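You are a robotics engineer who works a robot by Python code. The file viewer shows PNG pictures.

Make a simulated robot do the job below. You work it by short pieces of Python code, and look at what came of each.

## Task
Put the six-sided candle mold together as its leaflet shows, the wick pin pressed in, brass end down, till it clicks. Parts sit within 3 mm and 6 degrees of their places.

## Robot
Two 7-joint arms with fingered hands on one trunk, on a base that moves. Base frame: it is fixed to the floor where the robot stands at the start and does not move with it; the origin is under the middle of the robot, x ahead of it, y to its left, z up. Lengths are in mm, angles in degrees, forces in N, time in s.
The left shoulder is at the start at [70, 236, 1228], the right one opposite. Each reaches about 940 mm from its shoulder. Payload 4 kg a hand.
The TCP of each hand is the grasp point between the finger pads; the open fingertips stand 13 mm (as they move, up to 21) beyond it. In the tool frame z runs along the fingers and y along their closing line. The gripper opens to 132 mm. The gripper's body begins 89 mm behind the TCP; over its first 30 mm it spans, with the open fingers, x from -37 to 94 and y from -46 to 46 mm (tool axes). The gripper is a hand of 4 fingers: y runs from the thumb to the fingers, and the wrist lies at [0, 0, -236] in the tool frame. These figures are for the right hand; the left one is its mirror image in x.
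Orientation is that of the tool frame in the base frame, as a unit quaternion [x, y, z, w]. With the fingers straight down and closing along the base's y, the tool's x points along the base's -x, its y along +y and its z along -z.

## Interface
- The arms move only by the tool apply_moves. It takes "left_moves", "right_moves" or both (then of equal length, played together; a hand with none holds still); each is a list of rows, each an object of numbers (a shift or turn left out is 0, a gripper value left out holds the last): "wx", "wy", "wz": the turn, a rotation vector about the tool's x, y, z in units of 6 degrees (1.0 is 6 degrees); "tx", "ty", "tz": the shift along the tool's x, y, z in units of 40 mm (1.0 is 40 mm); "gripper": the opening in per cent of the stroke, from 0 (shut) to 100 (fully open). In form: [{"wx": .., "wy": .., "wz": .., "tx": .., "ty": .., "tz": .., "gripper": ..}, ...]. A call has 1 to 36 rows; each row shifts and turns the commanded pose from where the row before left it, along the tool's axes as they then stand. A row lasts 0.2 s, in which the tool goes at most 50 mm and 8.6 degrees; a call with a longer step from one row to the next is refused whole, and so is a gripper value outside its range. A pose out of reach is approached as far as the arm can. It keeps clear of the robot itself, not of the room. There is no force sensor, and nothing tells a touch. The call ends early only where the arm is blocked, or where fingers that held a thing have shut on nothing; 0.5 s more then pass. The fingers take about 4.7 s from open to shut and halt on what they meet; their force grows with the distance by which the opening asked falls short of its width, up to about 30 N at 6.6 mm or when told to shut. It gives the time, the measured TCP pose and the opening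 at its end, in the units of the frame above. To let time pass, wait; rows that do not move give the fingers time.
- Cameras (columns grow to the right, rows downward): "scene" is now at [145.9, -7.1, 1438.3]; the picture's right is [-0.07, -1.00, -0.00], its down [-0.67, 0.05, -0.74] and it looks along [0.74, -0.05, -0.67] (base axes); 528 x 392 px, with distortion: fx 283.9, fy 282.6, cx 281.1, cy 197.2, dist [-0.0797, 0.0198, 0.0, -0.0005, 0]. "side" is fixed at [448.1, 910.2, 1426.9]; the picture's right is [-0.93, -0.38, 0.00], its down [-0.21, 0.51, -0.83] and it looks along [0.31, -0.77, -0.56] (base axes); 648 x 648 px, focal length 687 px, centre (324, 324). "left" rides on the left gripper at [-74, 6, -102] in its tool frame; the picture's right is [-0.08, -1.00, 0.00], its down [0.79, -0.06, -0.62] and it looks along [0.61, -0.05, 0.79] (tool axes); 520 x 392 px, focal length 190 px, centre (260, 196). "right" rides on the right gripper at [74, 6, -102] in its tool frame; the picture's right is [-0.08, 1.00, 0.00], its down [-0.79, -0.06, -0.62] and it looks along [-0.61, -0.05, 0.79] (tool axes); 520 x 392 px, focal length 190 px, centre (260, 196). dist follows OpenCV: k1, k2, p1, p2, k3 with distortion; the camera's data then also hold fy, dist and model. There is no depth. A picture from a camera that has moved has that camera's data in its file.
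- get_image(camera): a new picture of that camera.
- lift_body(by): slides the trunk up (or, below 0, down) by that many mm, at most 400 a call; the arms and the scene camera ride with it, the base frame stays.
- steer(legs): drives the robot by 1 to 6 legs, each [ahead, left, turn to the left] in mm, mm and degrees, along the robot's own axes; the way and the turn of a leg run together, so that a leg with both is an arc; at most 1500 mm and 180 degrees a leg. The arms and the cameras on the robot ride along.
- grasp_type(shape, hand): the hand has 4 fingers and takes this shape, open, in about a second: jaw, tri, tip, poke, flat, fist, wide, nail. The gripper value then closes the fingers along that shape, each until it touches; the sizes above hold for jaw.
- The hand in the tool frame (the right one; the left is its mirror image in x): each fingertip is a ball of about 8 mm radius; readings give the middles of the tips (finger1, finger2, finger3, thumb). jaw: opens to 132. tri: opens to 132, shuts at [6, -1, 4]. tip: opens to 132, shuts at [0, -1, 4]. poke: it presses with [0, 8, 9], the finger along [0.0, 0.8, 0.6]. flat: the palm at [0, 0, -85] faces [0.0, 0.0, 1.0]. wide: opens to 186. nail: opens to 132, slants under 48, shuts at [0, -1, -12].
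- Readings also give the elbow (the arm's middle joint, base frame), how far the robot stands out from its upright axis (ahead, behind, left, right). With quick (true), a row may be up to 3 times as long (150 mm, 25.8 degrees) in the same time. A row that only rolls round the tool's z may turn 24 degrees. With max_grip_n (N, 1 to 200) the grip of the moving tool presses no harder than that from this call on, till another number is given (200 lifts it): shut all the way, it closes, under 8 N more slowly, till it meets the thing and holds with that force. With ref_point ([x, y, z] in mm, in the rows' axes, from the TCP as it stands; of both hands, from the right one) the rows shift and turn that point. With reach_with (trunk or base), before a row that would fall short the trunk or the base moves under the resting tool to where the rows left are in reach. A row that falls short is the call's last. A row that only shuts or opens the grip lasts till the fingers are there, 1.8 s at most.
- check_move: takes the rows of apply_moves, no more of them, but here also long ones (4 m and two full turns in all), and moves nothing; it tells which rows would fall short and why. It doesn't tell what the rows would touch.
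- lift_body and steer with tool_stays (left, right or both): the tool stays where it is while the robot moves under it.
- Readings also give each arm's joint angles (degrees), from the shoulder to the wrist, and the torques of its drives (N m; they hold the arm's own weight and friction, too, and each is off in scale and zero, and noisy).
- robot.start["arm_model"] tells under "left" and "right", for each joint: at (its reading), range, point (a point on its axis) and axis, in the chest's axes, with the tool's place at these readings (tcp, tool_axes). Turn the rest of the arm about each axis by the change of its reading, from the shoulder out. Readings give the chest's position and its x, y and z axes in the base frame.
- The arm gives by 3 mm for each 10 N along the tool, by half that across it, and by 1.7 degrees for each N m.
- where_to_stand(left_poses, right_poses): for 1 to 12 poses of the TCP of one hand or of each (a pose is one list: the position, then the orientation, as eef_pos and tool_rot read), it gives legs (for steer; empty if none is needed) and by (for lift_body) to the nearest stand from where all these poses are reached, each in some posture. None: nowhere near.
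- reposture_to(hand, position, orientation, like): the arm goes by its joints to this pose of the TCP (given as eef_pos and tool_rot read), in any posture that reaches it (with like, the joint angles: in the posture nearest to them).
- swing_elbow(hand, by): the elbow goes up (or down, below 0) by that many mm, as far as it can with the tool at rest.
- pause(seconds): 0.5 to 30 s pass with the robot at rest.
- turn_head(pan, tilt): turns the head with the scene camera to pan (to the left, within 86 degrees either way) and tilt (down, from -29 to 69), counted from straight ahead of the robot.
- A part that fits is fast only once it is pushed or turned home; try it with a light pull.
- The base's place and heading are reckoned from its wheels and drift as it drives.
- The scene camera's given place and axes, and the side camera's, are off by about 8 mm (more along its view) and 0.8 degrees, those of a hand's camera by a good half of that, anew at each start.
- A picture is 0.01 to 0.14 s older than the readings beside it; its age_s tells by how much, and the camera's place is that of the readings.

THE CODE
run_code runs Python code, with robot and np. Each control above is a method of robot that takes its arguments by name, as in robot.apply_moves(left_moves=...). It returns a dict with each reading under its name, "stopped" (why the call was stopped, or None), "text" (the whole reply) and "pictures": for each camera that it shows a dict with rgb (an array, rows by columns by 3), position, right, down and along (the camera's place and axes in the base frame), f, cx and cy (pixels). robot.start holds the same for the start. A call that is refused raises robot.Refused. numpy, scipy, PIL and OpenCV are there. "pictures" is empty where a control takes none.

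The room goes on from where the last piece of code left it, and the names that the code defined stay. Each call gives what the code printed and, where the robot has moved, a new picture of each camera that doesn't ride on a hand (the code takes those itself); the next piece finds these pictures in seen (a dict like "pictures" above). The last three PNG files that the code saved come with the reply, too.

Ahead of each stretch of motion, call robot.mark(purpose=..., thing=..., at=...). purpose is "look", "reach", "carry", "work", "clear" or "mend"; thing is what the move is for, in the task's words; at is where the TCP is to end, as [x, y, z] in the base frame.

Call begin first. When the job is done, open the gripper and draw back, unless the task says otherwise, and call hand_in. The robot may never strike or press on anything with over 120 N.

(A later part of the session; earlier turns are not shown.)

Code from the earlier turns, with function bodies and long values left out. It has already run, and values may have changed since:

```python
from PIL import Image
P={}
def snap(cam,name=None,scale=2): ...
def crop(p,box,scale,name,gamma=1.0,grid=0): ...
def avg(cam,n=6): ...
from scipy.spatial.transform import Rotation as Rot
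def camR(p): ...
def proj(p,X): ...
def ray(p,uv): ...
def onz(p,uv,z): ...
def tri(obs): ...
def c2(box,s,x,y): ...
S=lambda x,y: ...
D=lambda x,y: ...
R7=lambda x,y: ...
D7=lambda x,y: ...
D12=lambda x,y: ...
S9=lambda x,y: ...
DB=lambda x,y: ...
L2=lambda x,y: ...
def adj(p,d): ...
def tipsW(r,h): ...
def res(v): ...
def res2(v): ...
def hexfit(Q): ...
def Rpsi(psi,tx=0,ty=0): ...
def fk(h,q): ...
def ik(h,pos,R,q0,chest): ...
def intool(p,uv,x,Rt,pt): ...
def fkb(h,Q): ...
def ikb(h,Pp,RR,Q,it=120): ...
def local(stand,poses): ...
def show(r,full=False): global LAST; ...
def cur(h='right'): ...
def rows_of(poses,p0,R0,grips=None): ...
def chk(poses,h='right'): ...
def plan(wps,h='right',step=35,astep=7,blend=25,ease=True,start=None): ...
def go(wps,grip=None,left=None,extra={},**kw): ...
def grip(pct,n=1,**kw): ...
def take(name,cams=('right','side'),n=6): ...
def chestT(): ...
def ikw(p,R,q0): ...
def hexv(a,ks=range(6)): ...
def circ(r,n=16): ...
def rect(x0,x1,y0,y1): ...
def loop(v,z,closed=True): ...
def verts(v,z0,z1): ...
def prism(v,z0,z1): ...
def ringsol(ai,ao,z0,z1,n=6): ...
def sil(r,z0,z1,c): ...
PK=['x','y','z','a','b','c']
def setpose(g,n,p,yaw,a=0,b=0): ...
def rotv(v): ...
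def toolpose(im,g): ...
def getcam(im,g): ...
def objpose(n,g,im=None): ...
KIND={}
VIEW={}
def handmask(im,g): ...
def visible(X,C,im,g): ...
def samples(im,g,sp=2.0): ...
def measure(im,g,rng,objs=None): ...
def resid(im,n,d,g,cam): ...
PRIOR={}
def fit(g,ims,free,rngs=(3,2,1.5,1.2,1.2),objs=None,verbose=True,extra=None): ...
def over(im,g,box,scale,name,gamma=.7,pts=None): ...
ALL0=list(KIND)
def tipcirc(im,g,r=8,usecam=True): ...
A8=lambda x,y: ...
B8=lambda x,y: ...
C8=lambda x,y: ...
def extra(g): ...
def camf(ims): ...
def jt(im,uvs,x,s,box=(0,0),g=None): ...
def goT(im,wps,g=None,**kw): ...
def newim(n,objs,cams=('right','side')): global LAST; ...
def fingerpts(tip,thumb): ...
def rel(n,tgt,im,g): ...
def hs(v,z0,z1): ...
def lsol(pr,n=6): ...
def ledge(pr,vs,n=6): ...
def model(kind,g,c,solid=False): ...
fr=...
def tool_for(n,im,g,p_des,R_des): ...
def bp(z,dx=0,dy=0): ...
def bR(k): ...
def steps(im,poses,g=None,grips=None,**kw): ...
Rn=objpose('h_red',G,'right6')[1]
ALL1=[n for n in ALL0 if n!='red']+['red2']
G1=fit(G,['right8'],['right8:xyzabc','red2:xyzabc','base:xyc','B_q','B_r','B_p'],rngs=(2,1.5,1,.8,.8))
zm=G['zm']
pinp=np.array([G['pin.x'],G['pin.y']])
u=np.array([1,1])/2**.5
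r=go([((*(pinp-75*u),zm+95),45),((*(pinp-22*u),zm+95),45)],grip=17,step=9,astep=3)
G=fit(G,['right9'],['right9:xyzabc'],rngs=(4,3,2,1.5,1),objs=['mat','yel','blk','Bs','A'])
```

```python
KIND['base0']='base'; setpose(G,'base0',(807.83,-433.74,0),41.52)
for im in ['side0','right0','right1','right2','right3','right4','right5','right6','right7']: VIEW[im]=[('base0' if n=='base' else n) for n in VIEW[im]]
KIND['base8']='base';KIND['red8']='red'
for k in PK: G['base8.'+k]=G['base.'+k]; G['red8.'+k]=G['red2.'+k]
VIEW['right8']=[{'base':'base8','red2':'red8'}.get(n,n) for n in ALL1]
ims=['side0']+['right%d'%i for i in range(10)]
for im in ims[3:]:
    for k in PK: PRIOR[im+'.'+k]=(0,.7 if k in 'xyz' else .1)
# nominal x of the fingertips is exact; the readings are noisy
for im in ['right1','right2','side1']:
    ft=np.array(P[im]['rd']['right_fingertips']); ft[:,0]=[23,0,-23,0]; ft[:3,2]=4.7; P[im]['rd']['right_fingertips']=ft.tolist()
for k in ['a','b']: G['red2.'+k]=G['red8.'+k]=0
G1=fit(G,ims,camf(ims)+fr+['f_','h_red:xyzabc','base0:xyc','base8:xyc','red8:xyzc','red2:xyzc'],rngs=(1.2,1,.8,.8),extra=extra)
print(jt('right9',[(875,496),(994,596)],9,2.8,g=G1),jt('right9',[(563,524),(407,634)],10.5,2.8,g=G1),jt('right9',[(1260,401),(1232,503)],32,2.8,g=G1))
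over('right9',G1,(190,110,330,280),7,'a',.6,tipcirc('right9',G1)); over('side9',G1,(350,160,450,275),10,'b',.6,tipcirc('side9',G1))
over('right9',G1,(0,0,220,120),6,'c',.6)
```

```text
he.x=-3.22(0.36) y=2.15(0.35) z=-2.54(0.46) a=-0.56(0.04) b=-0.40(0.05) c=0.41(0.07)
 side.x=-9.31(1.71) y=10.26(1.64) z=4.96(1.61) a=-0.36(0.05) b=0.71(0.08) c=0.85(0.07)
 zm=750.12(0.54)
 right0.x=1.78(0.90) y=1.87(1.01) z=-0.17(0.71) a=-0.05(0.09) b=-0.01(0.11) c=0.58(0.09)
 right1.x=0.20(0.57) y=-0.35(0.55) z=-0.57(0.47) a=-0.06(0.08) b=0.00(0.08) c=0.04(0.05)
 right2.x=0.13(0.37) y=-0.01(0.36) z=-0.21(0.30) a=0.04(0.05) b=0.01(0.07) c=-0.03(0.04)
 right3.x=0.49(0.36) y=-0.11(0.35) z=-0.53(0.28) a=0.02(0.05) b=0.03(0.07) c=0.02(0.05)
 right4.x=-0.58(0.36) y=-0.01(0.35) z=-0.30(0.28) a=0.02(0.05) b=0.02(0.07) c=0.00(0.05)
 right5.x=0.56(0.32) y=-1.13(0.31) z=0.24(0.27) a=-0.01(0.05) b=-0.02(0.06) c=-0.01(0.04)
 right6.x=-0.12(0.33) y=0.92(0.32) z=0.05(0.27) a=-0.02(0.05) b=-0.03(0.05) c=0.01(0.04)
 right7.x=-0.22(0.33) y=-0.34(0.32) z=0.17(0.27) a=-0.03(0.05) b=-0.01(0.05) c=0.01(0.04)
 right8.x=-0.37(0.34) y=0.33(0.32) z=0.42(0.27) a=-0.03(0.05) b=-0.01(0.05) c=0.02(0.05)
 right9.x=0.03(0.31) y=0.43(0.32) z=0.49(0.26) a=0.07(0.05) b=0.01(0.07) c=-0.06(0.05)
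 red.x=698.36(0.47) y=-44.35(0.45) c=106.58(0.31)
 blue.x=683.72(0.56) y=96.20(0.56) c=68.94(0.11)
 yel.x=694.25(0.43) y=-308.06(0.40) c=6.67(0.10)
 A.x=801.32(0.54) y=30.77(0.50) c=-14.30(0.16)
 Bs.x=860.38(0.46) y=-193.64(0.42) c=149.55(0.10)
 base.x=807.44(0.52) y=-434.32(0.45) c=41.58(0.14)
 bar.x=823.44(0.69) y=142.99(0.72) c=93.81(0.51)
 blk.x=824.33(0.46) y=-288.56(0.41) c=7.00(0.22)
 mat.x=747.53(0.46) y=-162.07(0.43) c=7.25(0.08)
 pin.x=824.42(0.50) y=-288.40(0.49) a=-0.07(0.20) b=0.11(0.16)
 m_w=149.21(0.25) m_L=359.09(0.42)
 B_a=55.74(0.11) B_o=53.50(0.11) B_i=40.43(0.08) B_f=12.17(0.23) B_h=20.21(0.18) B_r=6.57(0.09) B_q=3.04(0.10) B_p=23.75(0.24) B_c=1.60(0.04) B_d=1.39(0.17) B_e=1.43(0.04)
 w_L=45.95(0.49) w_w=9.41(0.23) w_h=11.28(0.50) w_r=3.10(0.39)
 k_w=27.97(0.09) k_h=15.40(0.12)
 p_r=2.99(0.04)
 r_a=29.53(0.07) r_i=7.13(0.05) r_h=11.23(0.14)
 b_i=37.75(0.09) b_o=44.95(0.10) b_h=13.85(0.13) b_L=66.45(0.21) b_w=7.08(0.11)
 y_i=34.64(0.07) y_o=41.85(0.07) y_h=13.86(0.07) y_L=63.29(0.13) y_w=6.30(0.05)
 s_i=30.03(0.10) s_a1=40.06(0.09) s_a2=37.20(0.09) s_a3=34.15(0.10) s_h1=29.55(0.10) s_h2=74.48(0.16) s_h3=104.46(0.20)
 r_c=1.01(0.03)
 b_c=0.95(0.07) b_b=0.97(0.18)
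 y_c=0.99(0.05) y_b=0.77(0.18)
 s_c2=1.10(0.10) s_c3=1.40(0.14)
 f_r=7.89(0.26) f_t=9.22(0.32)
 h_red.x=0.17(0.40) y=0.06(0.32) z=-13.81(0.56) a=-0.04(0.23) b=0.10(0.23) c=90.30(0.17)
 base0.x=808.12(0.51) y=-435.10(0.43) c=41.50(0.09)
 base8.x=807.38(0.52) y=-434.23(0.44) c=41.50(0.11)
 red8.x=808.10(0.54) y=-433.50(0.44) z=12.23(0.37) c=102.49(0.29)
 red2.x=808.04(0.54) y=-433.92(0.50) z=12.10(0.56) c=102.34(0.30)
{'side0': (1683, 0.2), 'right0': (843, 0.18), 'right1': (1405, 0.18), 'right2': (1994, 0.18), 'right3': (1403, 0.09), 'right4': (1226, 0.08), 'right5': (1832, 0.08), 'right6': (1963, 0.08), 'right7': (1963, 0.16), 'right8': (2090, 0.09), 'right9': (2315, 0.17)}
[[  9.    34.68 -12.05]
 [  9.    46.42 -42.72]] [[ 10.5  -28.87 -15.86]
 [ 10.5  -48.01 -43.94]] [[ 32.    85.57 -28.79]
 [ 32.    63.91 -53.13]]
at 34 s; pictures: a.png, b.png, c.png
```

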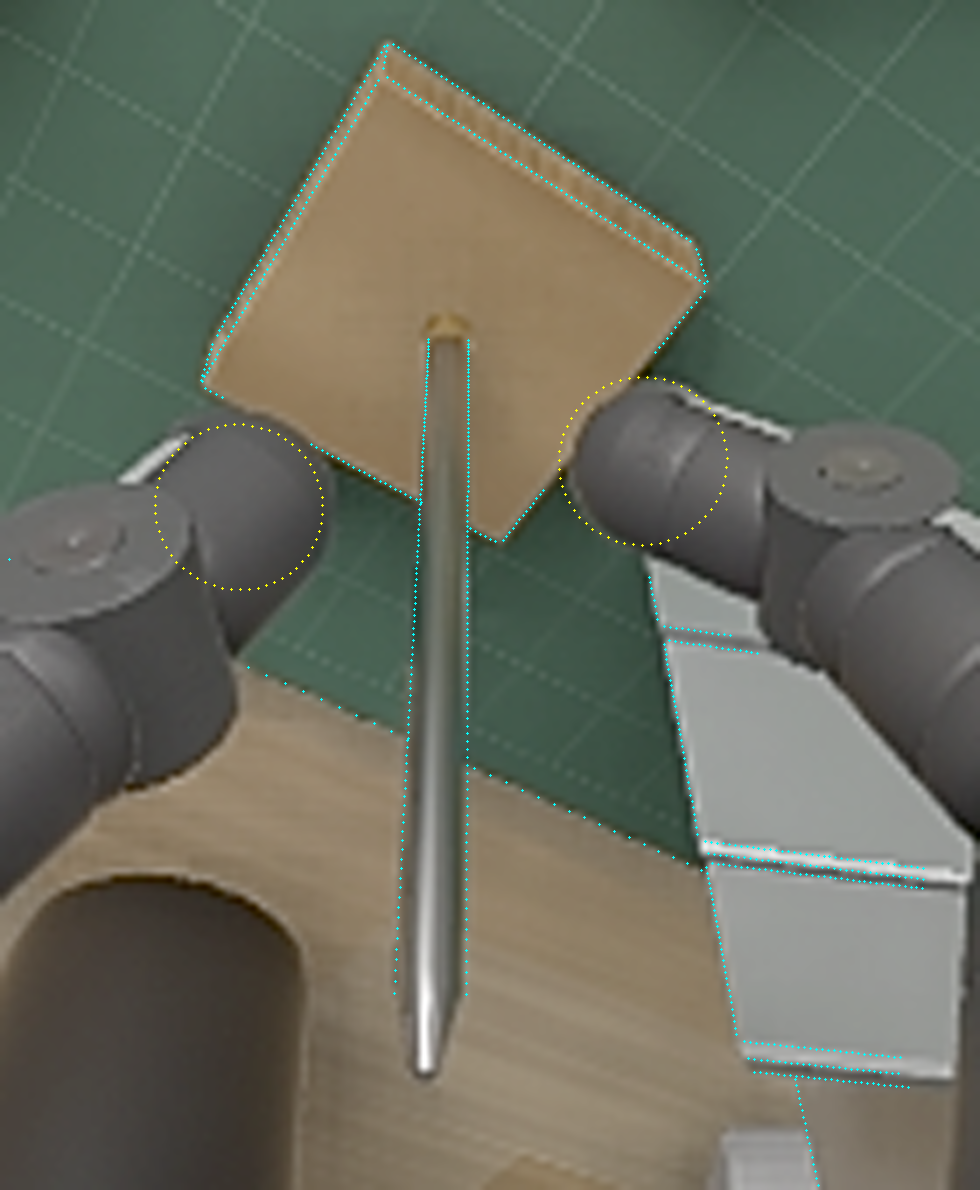

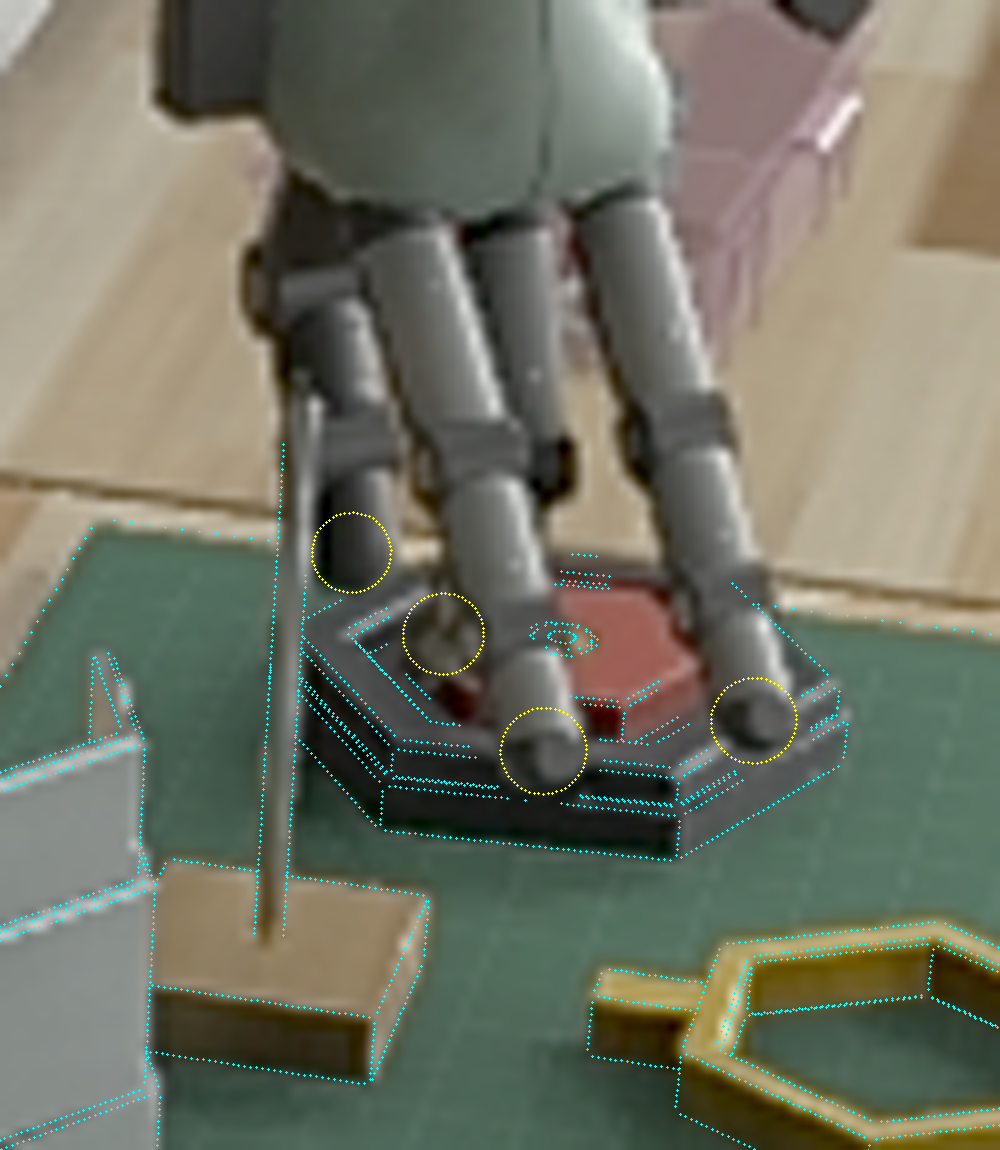

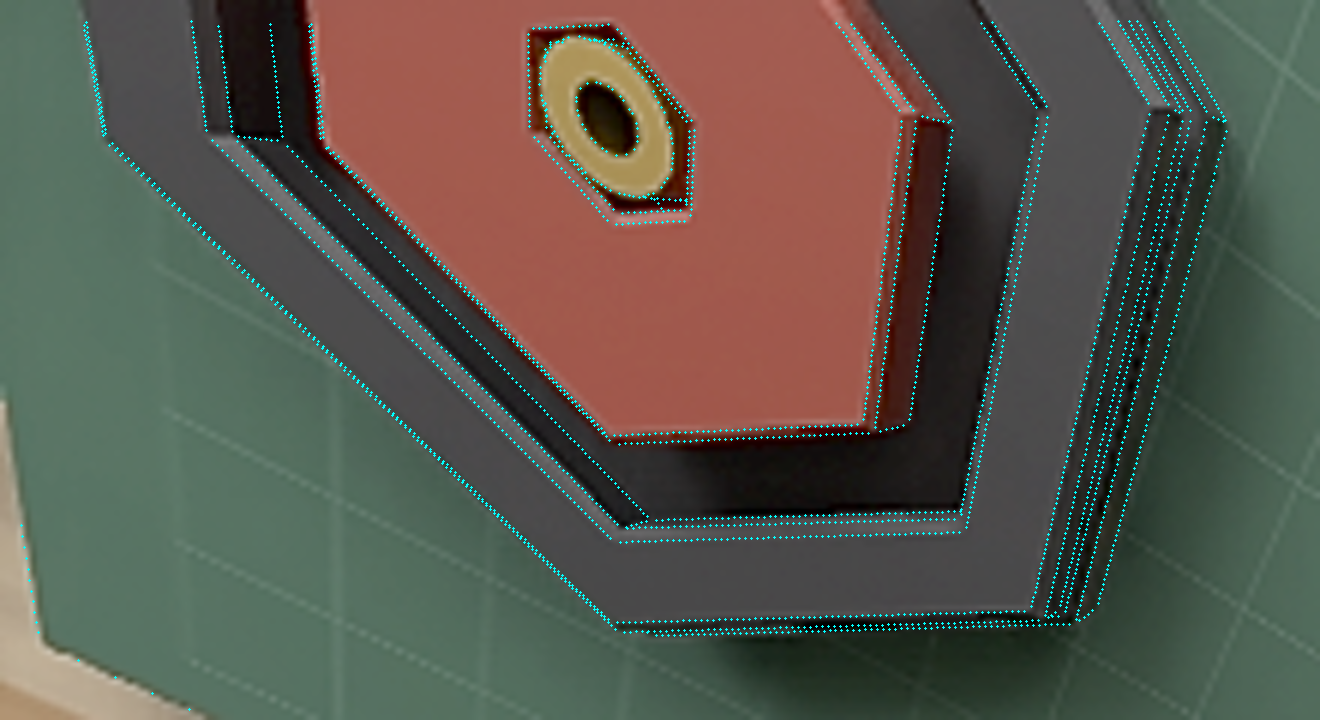

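```python
G=G1; zm=G['zm']
FTAB=[[(8,26,-9,42,-39),(18.6,34.7,-12,46.4,-42.7),(31,45.3,-16,53,-47),(44,54.5,-18.5,58,-50),(74,66.6,-21,59,-49.4),(103,85.6,-28.8,64,-53)],[(10,20,-14,43,-41),(20.6,28.9,-15.9,48,-44),(37,41,-19,54.2,-47),(46,48,-19.7,59.5,-50),(76,69,-17.5,56,-47.6)]]
_show=show
def show(r,full=False):
    _show(r,full)
    if r['stopped']: raise RuntimeError('STOPPED: '+r['stopped'])
def intoolframe(n,im,g,z=0):
    t,Rt=toolpose(im,g); p,R=objpose(n,g,im); return Rt.inv().apply(p+R.apply([0,0,z])-t)
def heighton(n,im,uv,g):
    cam=getcam(im,g); p,R=objpose(n,g,im); zs=np.arange(-30,170,.05); return zs[np.linalg.norm(proj(cam,p+R.apply(np.outer(zs,[0,0,1])))-uv,axis=1).argmin()]
print('tip',heighton('pin','right9',c2((190,110),7,425,1070),G)+4,'cone',heighton('pin','right9',c2((190,110),7,430,990),G)+4)
p,R=objpose('pin',G); c=p+R.apply([0,0,87])
r=goT('right9',[((c[0],c[1],zm+95),45)],grip=12,step=8)
newim('10',ALL1)
G=fit(G,['right10'],['right10:xyzabc'],rngs=(3,2,1.5,1,.8))
print(intoolframe('pin','right10',G,87))
over('right10',G,(190,90,330,280),6,'a',.6,tipcirc('right10',G))
```

```text
tip 138.95000000000235 cone 131.50000000000225
stopped: None t 35.1
 pos [824.6, -288.4, 846.0] psi,ry,rx [45.18  0.06 -0.15] gap 16.5 
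 q [66.5, 93.5, -108.0, 86.4, -48.5, 3.7, -10.6] tq [5.86, 6.6, 6.0, -0.47, 0.07, 0.02, -0.16] 
 tips [[22.7, 101.1, -10.2], [0.5, 15.7, 5.4], [-22.4, 102.1, -10.7], [-0.7, -17.7, 4.3]] chest [190.7, 29.3, 1357.6]
10 cam-derived tool [ 824.92 -288.39  846.35] [45.13  0.05 -0.07] gap 16.5 [[22.7, 101.1, -10.2], [0.5, 15.7, 5.4], [-22.4, 102.1, -10.7], [-0.7, -17.7, 4.3]]

 right10.x=0.12(0.11) y=-0.05(0.06) z=-0.06(0.09) a=0.10(0.03) b=0.02(0.07) c=-0.07(0.02)
{'right10': (1677, 0.18)}
[0.22 0.43 5.17]
at 35 s; pictures: scene, side, a.png
```

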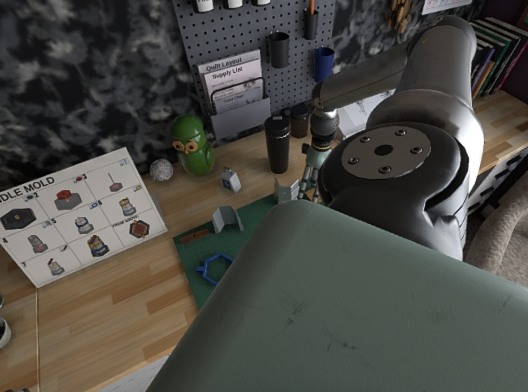

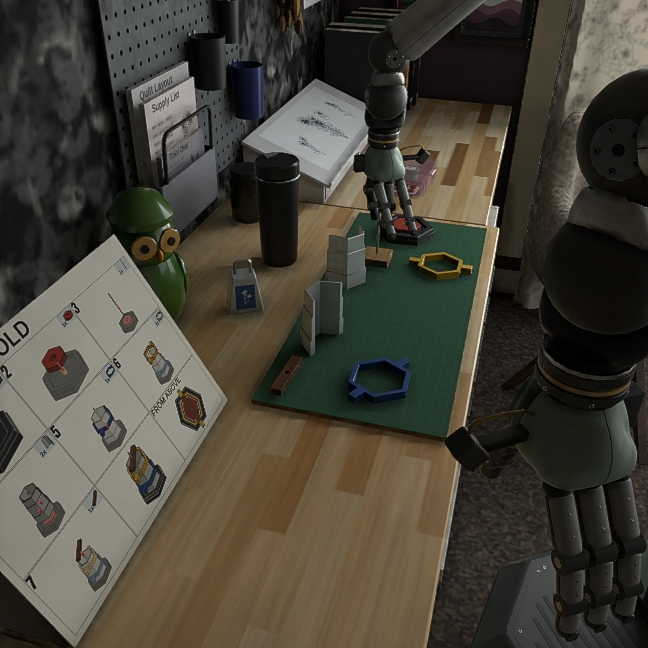

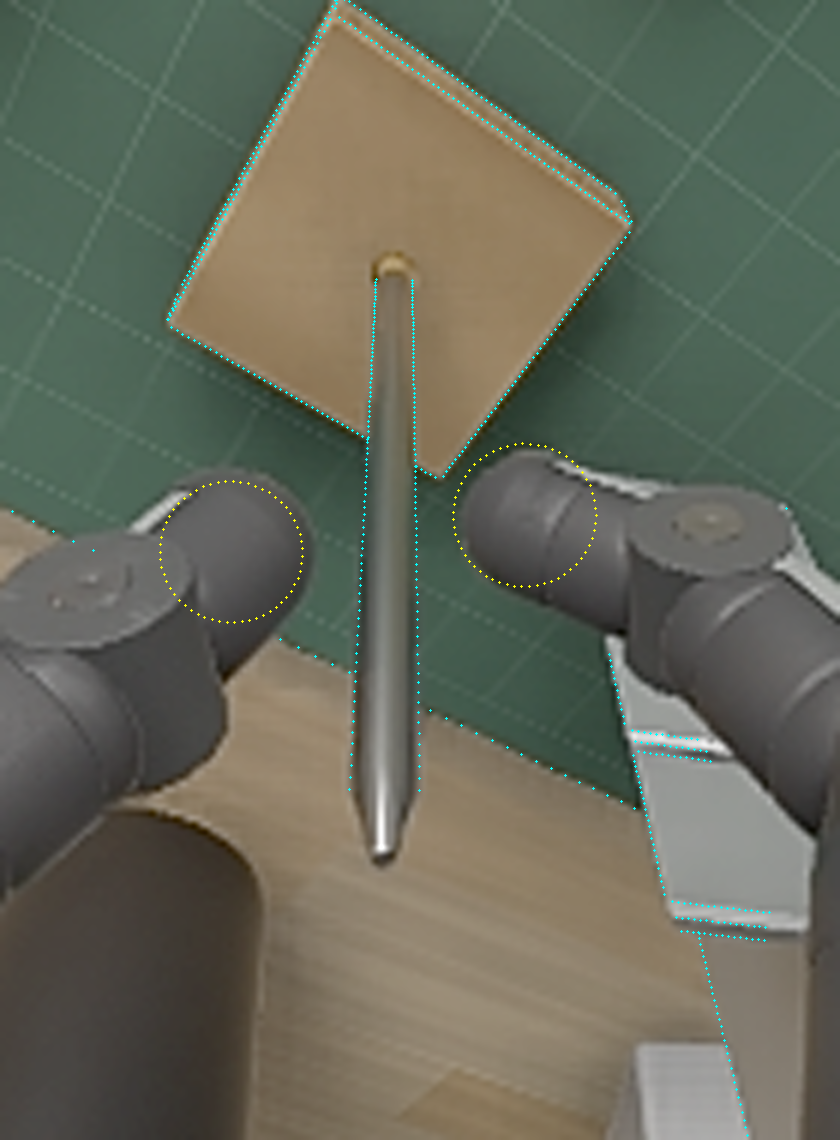

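```python
r=grip(0,2,max_grip_n=20)
KIND['h_pin']='pin'; G['p_L']=137.5; setpose(G,'h_pin',(0,0.3,-92.2),0)
ALL2=[n for n in ALL1 if n!='pin']
newim('11',ALL2+['h_pin'])
G=fit(G,['right11'],['right11:xyzabc'],rngs=(3,2,1.5,1,.8),objs=ALL2)
over('right11',G,(190,90,330,280),6,'a',.6,tipcirc('right11',G))
```

```text
stopped: None t 36.7
 pos [824.4, -288.3, 845.9] psi,ry,rx [45.18  0.04  0.11] gap 2.7 
 q [66.5, 93.5, -108.1, 86.4, -48.5, 3.8, -10.6] tq [5.4, 6.4, 6.28, -1.26, -0.01, 0.07, -0.07] 
 tips [[23.3, 87.6, -1.0], [0.2, 8.4, 5.0], [-22.7, 86.7, -0.4], [0.5, -9.3, 3.1]] chest [190.7, 29.3, 1357.6]
11 cam-derived tool [ 824.71 -288.33  846.26] [45.14  0.04  0.1 ] gap 2.7 [[23.3, 87.6, -1.0], [0.2, 8.4, 5.0], [-22.7, 86.7, -0.4], [0.5, -9.3, 3.1]]

 right11.x=0.17(0.12) y=-0.14(0.06) z=-0.11(0.10) a=-0.03(0.03) b=0.04(0.07) c=-0.06(0.02)
{'right11': (1598, 0.19)}
at 37 s; pictures: scene, side, a.png
```

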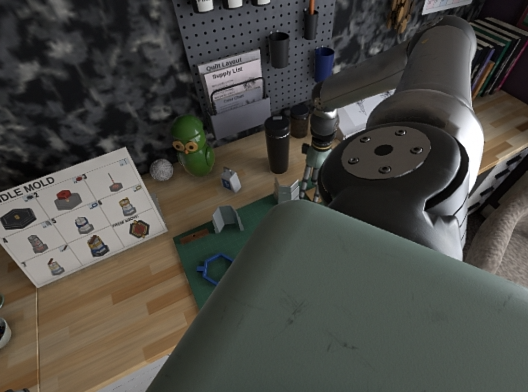

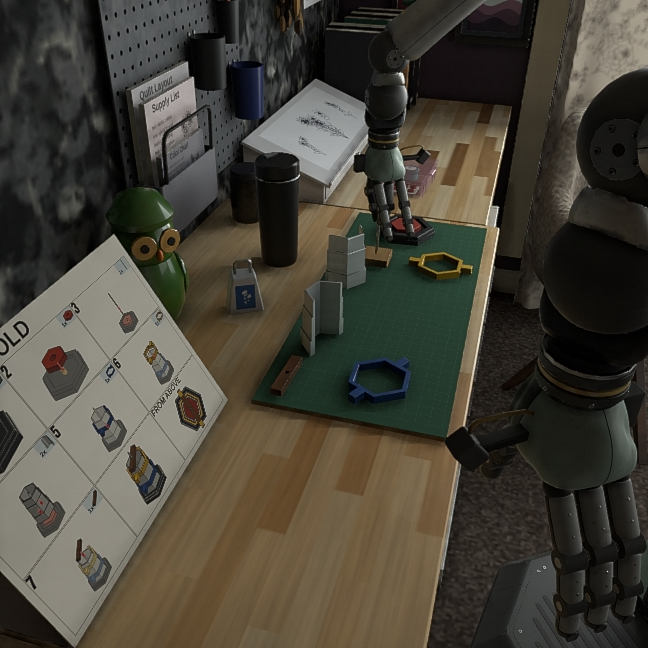

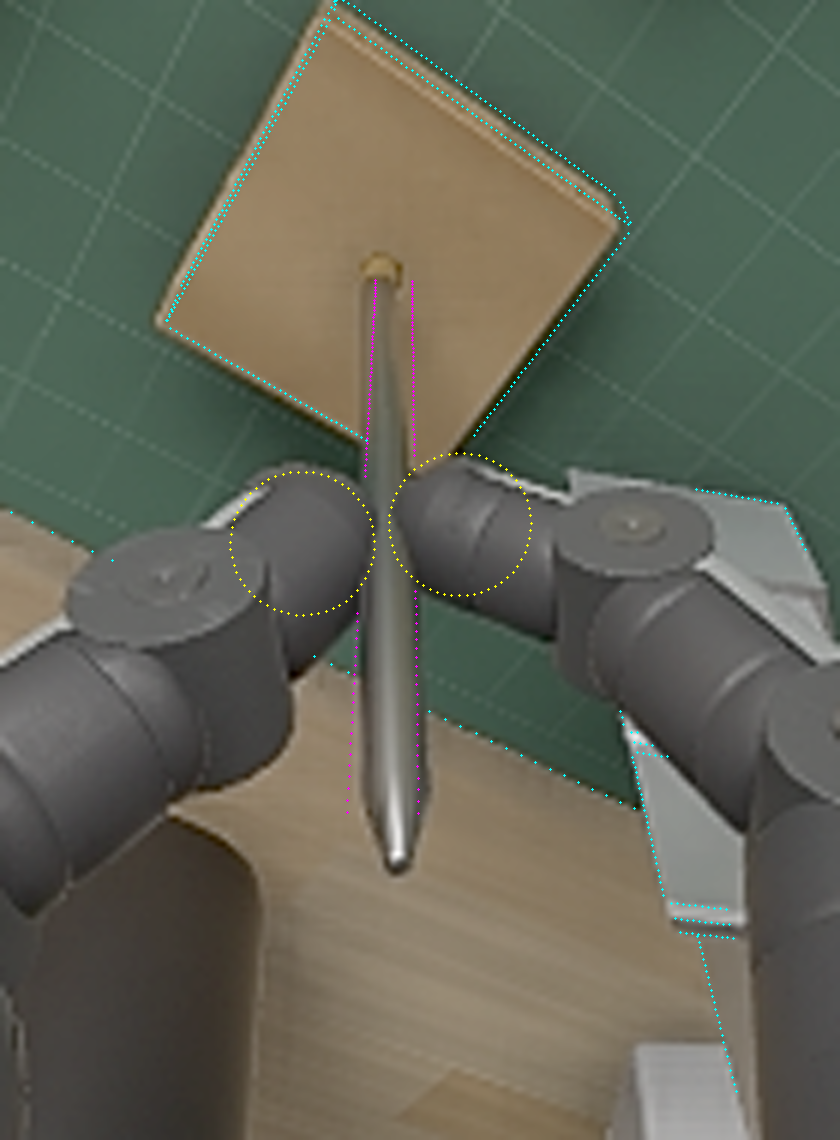

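```python
robot.mark(purpose='carry',thing='wick pin to the brass socket',at=[807.4,-434.3,zm+122])
r=robot.apply_moves(right_moves=[dict(tz=-d/40) for d in (3,5,6,7,7,4)]); show(r)
newim('12',ALL2+['h_pin'])
ST=['mat','yel','Bs','A','blue','bar']
G=fit(G,['right12'],['right12:xyzabc'],rngs=(3,2,1.5,1,.8),objs=ST+['base','red2'])
over('right12',G,(190,90,330,280),6,'a',.6); over('side12',G,(350,160,450,275),10,'b',.6)
```

```text
stopped: None t 38.3
 pos [823.9, -287.1, 877.9] psi,ry,rx [45.18  0.   -0.  ] gap 2.9 
 q [68.3, 96.9, -103.8, 89.6, -54.5, 2.7, -11.4] tq [5.57, 5.61, 6.82, -0.6, -0.19, 0.03, -0.09] 
 tips [[23.1, 88.8, -1.1], [0.2, 8.4, 5.0], [-23.3, 83.9, 2.0], [0.5, -9.3, 3.1]] chest [190.6, 29.1, 1357.6]
12 cam-derived tool [ 824.52 -287.34  877.79] [45.15  0.02  0.02] gap 2.9 [[23.1, 88.8, -1.1], [0.2, 8.4, 5.0], [-23.3, 83.9, 2.0], [0.5, -9.3, 3.1]]

 right12.x=0.58(0.17) y=-0.69(0.09) z=0.05(0.11) a=0.03(0.03) b=-0.02(0.08) c=-0.05(0.02)
{'right12': (1396, 0.18)}
at 38 s; pictures: scene, side, a.png, b.png
```

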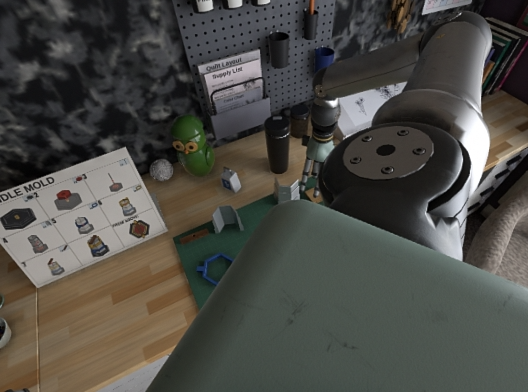

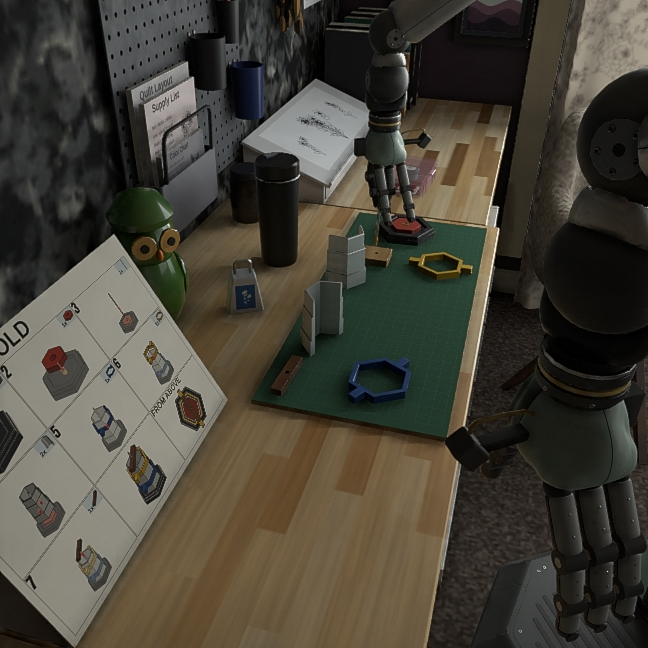

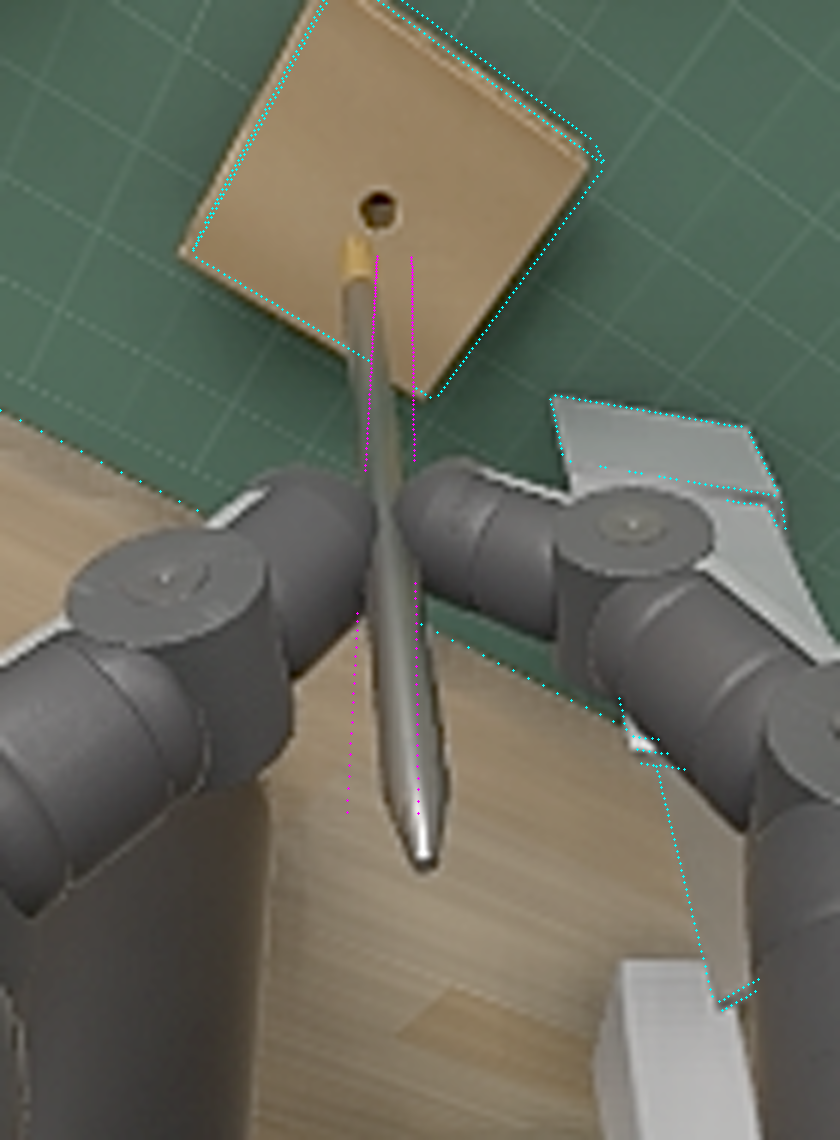

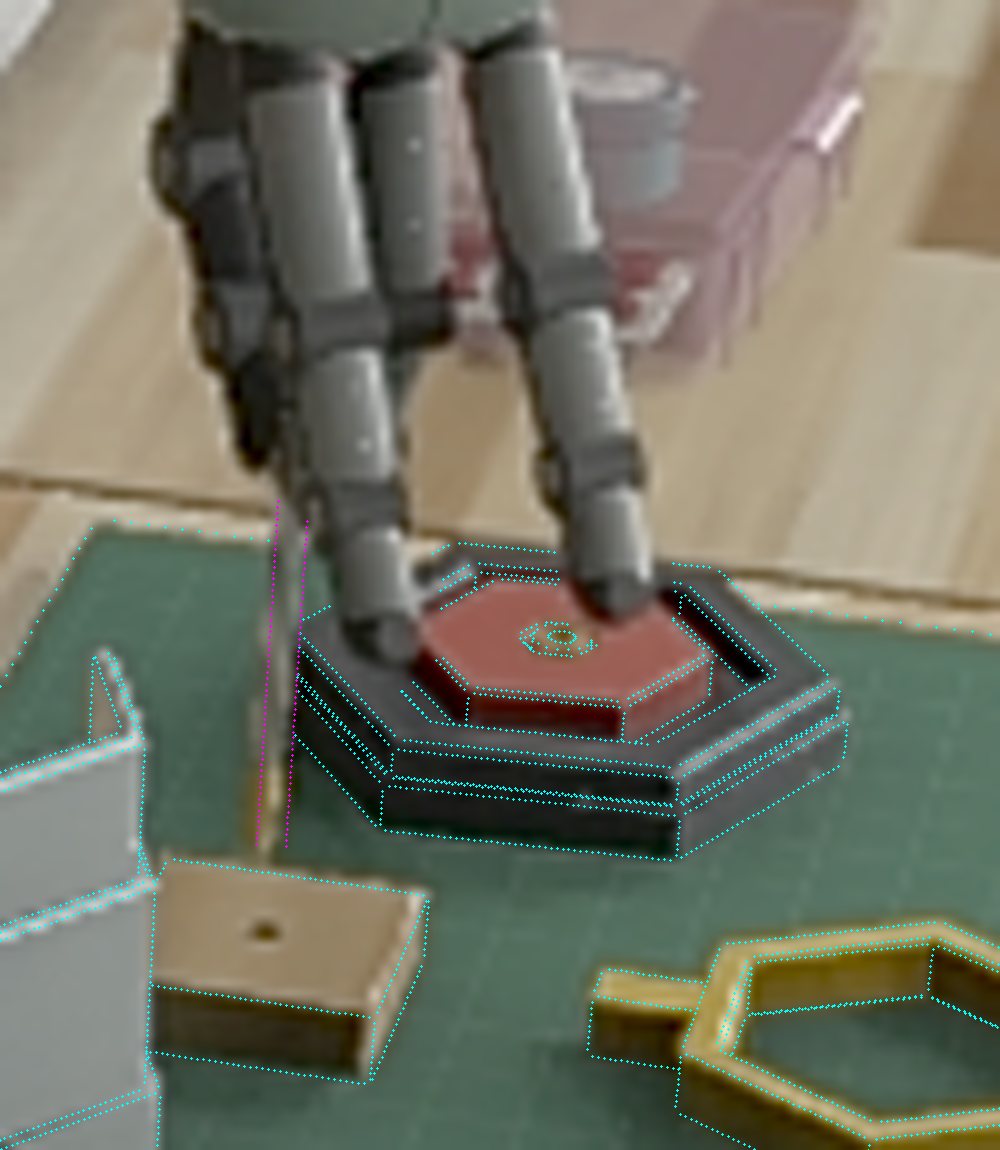

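```python
s=open('fitlib.py').read()
s=s.replace("""        if solid: return [hs(circ(g['p_r']*.97,8),0,g['p_L'])]
        E=[sil(g['p_r'],g.get('p_0',0),g['p_L']-6,c)]""","""        if solid: return [hs(circ(g['p_r']*.95,8),g['p_0'],g['p_c'])]
        E=[sil(g['p_r'],g['p_b'],g['p_c'],c),loop(circ(g['p_r']),g['p_b']),np.stack([sil(g['p_r'],0,g['p_c'],c)[:,1],sil(g['p_t'],0,g['p_L'],c)[:,1]],1)]
        a=np.arctan2(-c[1],-c[0])+np.linspace(-1.2,1.2,7); E.append(loop(np.c_[np.cos(a),np.sin(a)]*g['p_t'],g['p_L'],False))""")
open('fitlib.py','w').write(s); exec(s)
G.update(p_0=0,p_c=127.5,p_L=135,p_t=1.1,p_b=13)
G=fit(G,['right9','right10'],['p_c','p_L','p_t','p_b'],objs=['pin'],rngs=(1.5,1,1,.8))
setpose(G,'h_pin',(0,-6.5,-92.2),0,-4.3,0)
G=fit(G,['right12'],['blk:xyc'],objs=['blk'],rngs=(3,2,1,1))
def pinx(g):
    v=[g['h_pin.'+k] for k in PK]; a=rotv([v[3],v[4],0]).apply([0,0,1]); x=v[0]+a[0]*(-4.2-v[2])/a[2]
    return np.array([(x+0.1)/.25])
G1=fit(G,['right12'],['h_pin:xyzab'],objs=['h_pin'],rngs=(2,1.5,1,1,.8),extra=pinx); rel('h_pin','base','right12',G1)
G2=fit(G1,['right12','side12'],['h_pin:xyzab'],objs=['h_pin'],rngs=(1,1,.8),extra=pinx); rel('h_pin','base','right12',G2)
def multi(name,items):
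    ims_=[]
    for im,g,box,sc_ in items:
        if g is None: crop(P[im],box,sc_,'_t',.6)
        else: over(im,g,box,sc_,'_t',.6)
        ims_.append(np.array(Image.open('_t.png')))
    import os; os.remove('_t.png')
    H=max(i.shape[0] for i in ims_); Image.fromarray(np.concatenate([np.pad(i,((0,H-i.shape[0]),(0,4),(0,0))) for i in ims_],1)).save(name+'.png')
multi('a',[('right10',G1,(240,120,270,150),16),('right12',G1,(235,120,265,150),16),('right12',G1,(245,210,275,240),16)])
multi('b',[('side12',G1,(365,200,395,255),16),('side12',None,(365,200,395,255),16)])
```

```text
p_c=126.94(1.22) p_L=135.16(0.46) p_t=0.92(0.41) p_b=15.53(0.93)
{'right9': (113, 0.3), 'right10': (97, 0.2)}

 blk.x=826.06(0.14) y=-290.57(0.14) c=7.08(0.36)
{'right12': (151, 0.12)}

 h_pin.x=0.50(0.55) y=-6.48(0.26) z=-92.21(0.47) a=-4.29(0.16) b=-0.39(0.37)
{'right12': (83, 0.17)}
h_pin world [ 830.05 -292.16  785.63] rel [ 22.61 142.16  35.51] yaw,tilt [45.02 -3.31 -2.69] axis [-5.77  4.69 99.72] | tgt yaw 41.57875800971303

 h_pin.x=0.41(0.51) y=-6.46(0.26) z=-92.21(0.47) a=-4.28(0.16) b=-0.34(0.36)
{'right12': (83, 0.18), 'side12': (36, 0.43)}
h_pin world [ 829.97 -292.21  785.64] rel [ 22.54 142.11  35.52] yaw,tilt [45.02 -3.27 -2.72] axis [-5.7   4.74 99.72] | tgt yaw 41.57875800971303
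at 38 s; pictures: a.png, b.png
```

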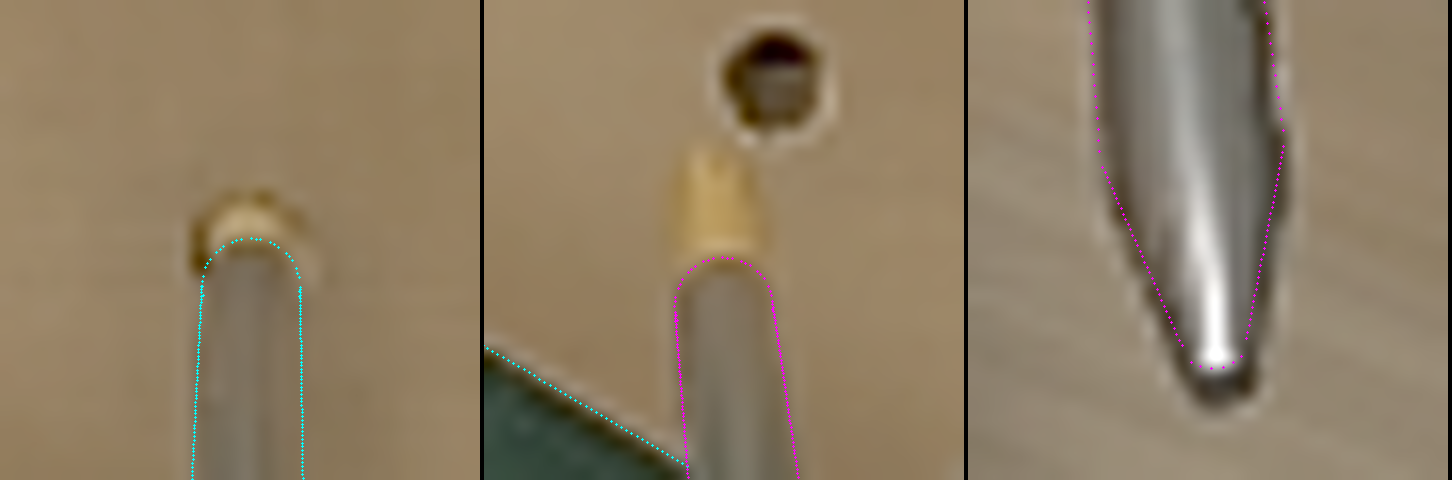

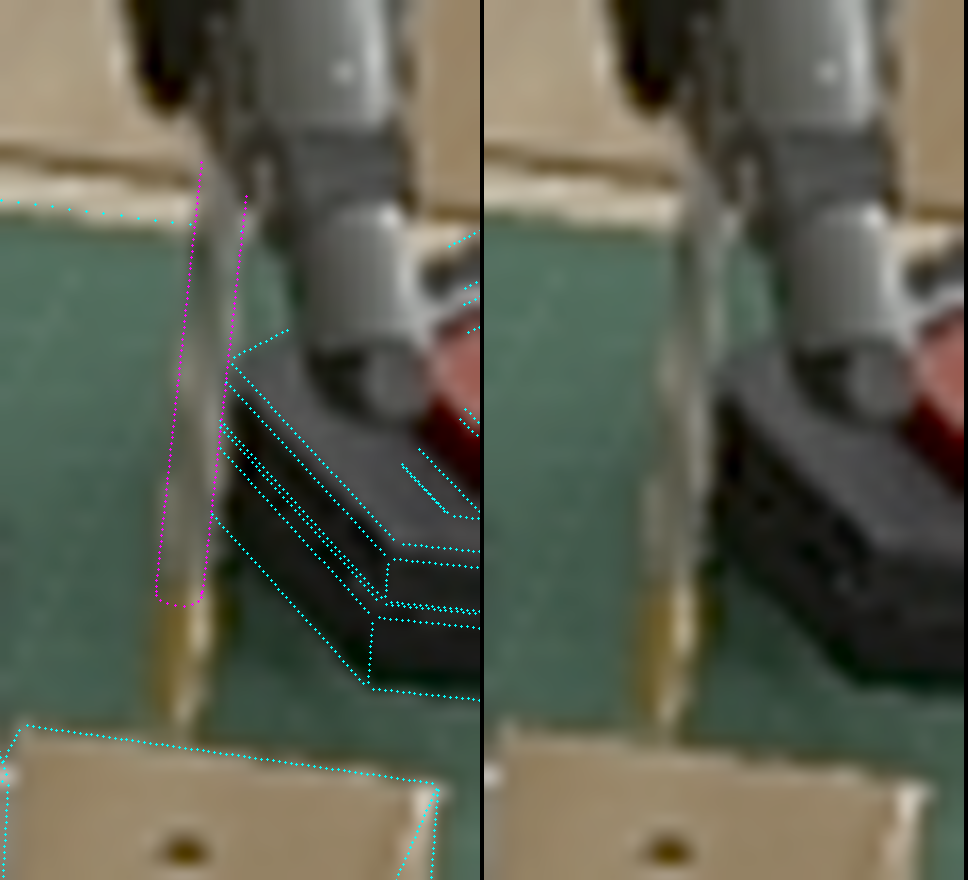

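```python
G=G2
print(heighton('h_pin','right12',c2((235,120),16,712-484,155),G),heighton('h_pin','side12',c2((365,200),16,175,735),G))
def upright(n,im,g):
    p,R=objpose(n,g,im); a=R.apply([0,0,1]); v=np.cross(a,[0,0,1]); return Rot.from_rotvec(v/np.linalg.norm(v)*np.arccos(a[2]))*R
Ru=upright('h_pin','right12',G)
r=goT('right12',[tool_for('h_pin','right12',G,bp(36,2,20),Ru),tool_for('h_pin','right12',G,bp(32),Ru)],step=25)
newim('13',ALL2+['h_pin'])
G=fit(G,['right13'],['right13:xyzabc'],rngs=(3,2,1.5,1,.8),objs=ALL2)
G1=fit(G,['right13'],['h_pin:xyzab'],objs=['h_pin'],rngs=(2,1.5,1,1,.8),extra=pinx); rel('h_pin','base','right13',G1)
multi('a',[('right13',G1,(232,112,272,152),16),('right13',None,(232,112,272,152),16)])
multi('b',[('side13',G1,(390,185,420,235),16),('side13',None,(390,185,420,235),16)])
over('right13',G1,(190,70,330,260),6,'c',.6)
```

```text
-11.549999999999738 -5.199999999999648
stopped: None t 40.2
 pos [807.7, -435.5, 874.4] psi,ry,rx [45.    2.99  2.73] gap 2.9 
 q [60.8, 99.8, -109.3, 69.8, -46.9, 22.9, -28.2] tq [1.63, 9.36, 5.04, -2.38, -0.07, 0.14, -0.12] 
 tips [[23.1, 88.8, -1.1], [0.2, 8.4, 5.0], [-23.3, 83.9, 2.0], [0.5, -9.3, 3.1]] chest [190.6, 28.7, 1357.6]
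13 cam-derived tool [ 807.52 -435.41  874.56] [45.04  3.01  2.71] gap 2.9 [[23.1, 88.8, -1.1], [0.2, 8.4, 5.0], [-23.3, 83.9, 2.0], [0.5, -9.3, 3.1]]

 right13.x=-0.13(0.15) y=-0.20(0.08) z=0.24(0.16) a=0.02(0.03) b=0.08(0.07) c=-0.02(0.02)
{'right13': (1825, 0.18)}

 h_pin.x=0.46(0.54) y=-6.89(0.28) z=-92.07(0.46) a=-4.54(0.16) b=-0.36(0.37)
{'right13': (89, 0.17)}
h_pin world [ 807.63 -435.76  782.47] rel [ 0.2  -1.44 32.35] yaw,tilt [45.09 -0.39 -0.22] axis [ -0.67   0.38 100.  ] | tgt yaw 41.57875800971303
at 40 s; pictures: scene, side, a.png, b.png, c.png
```

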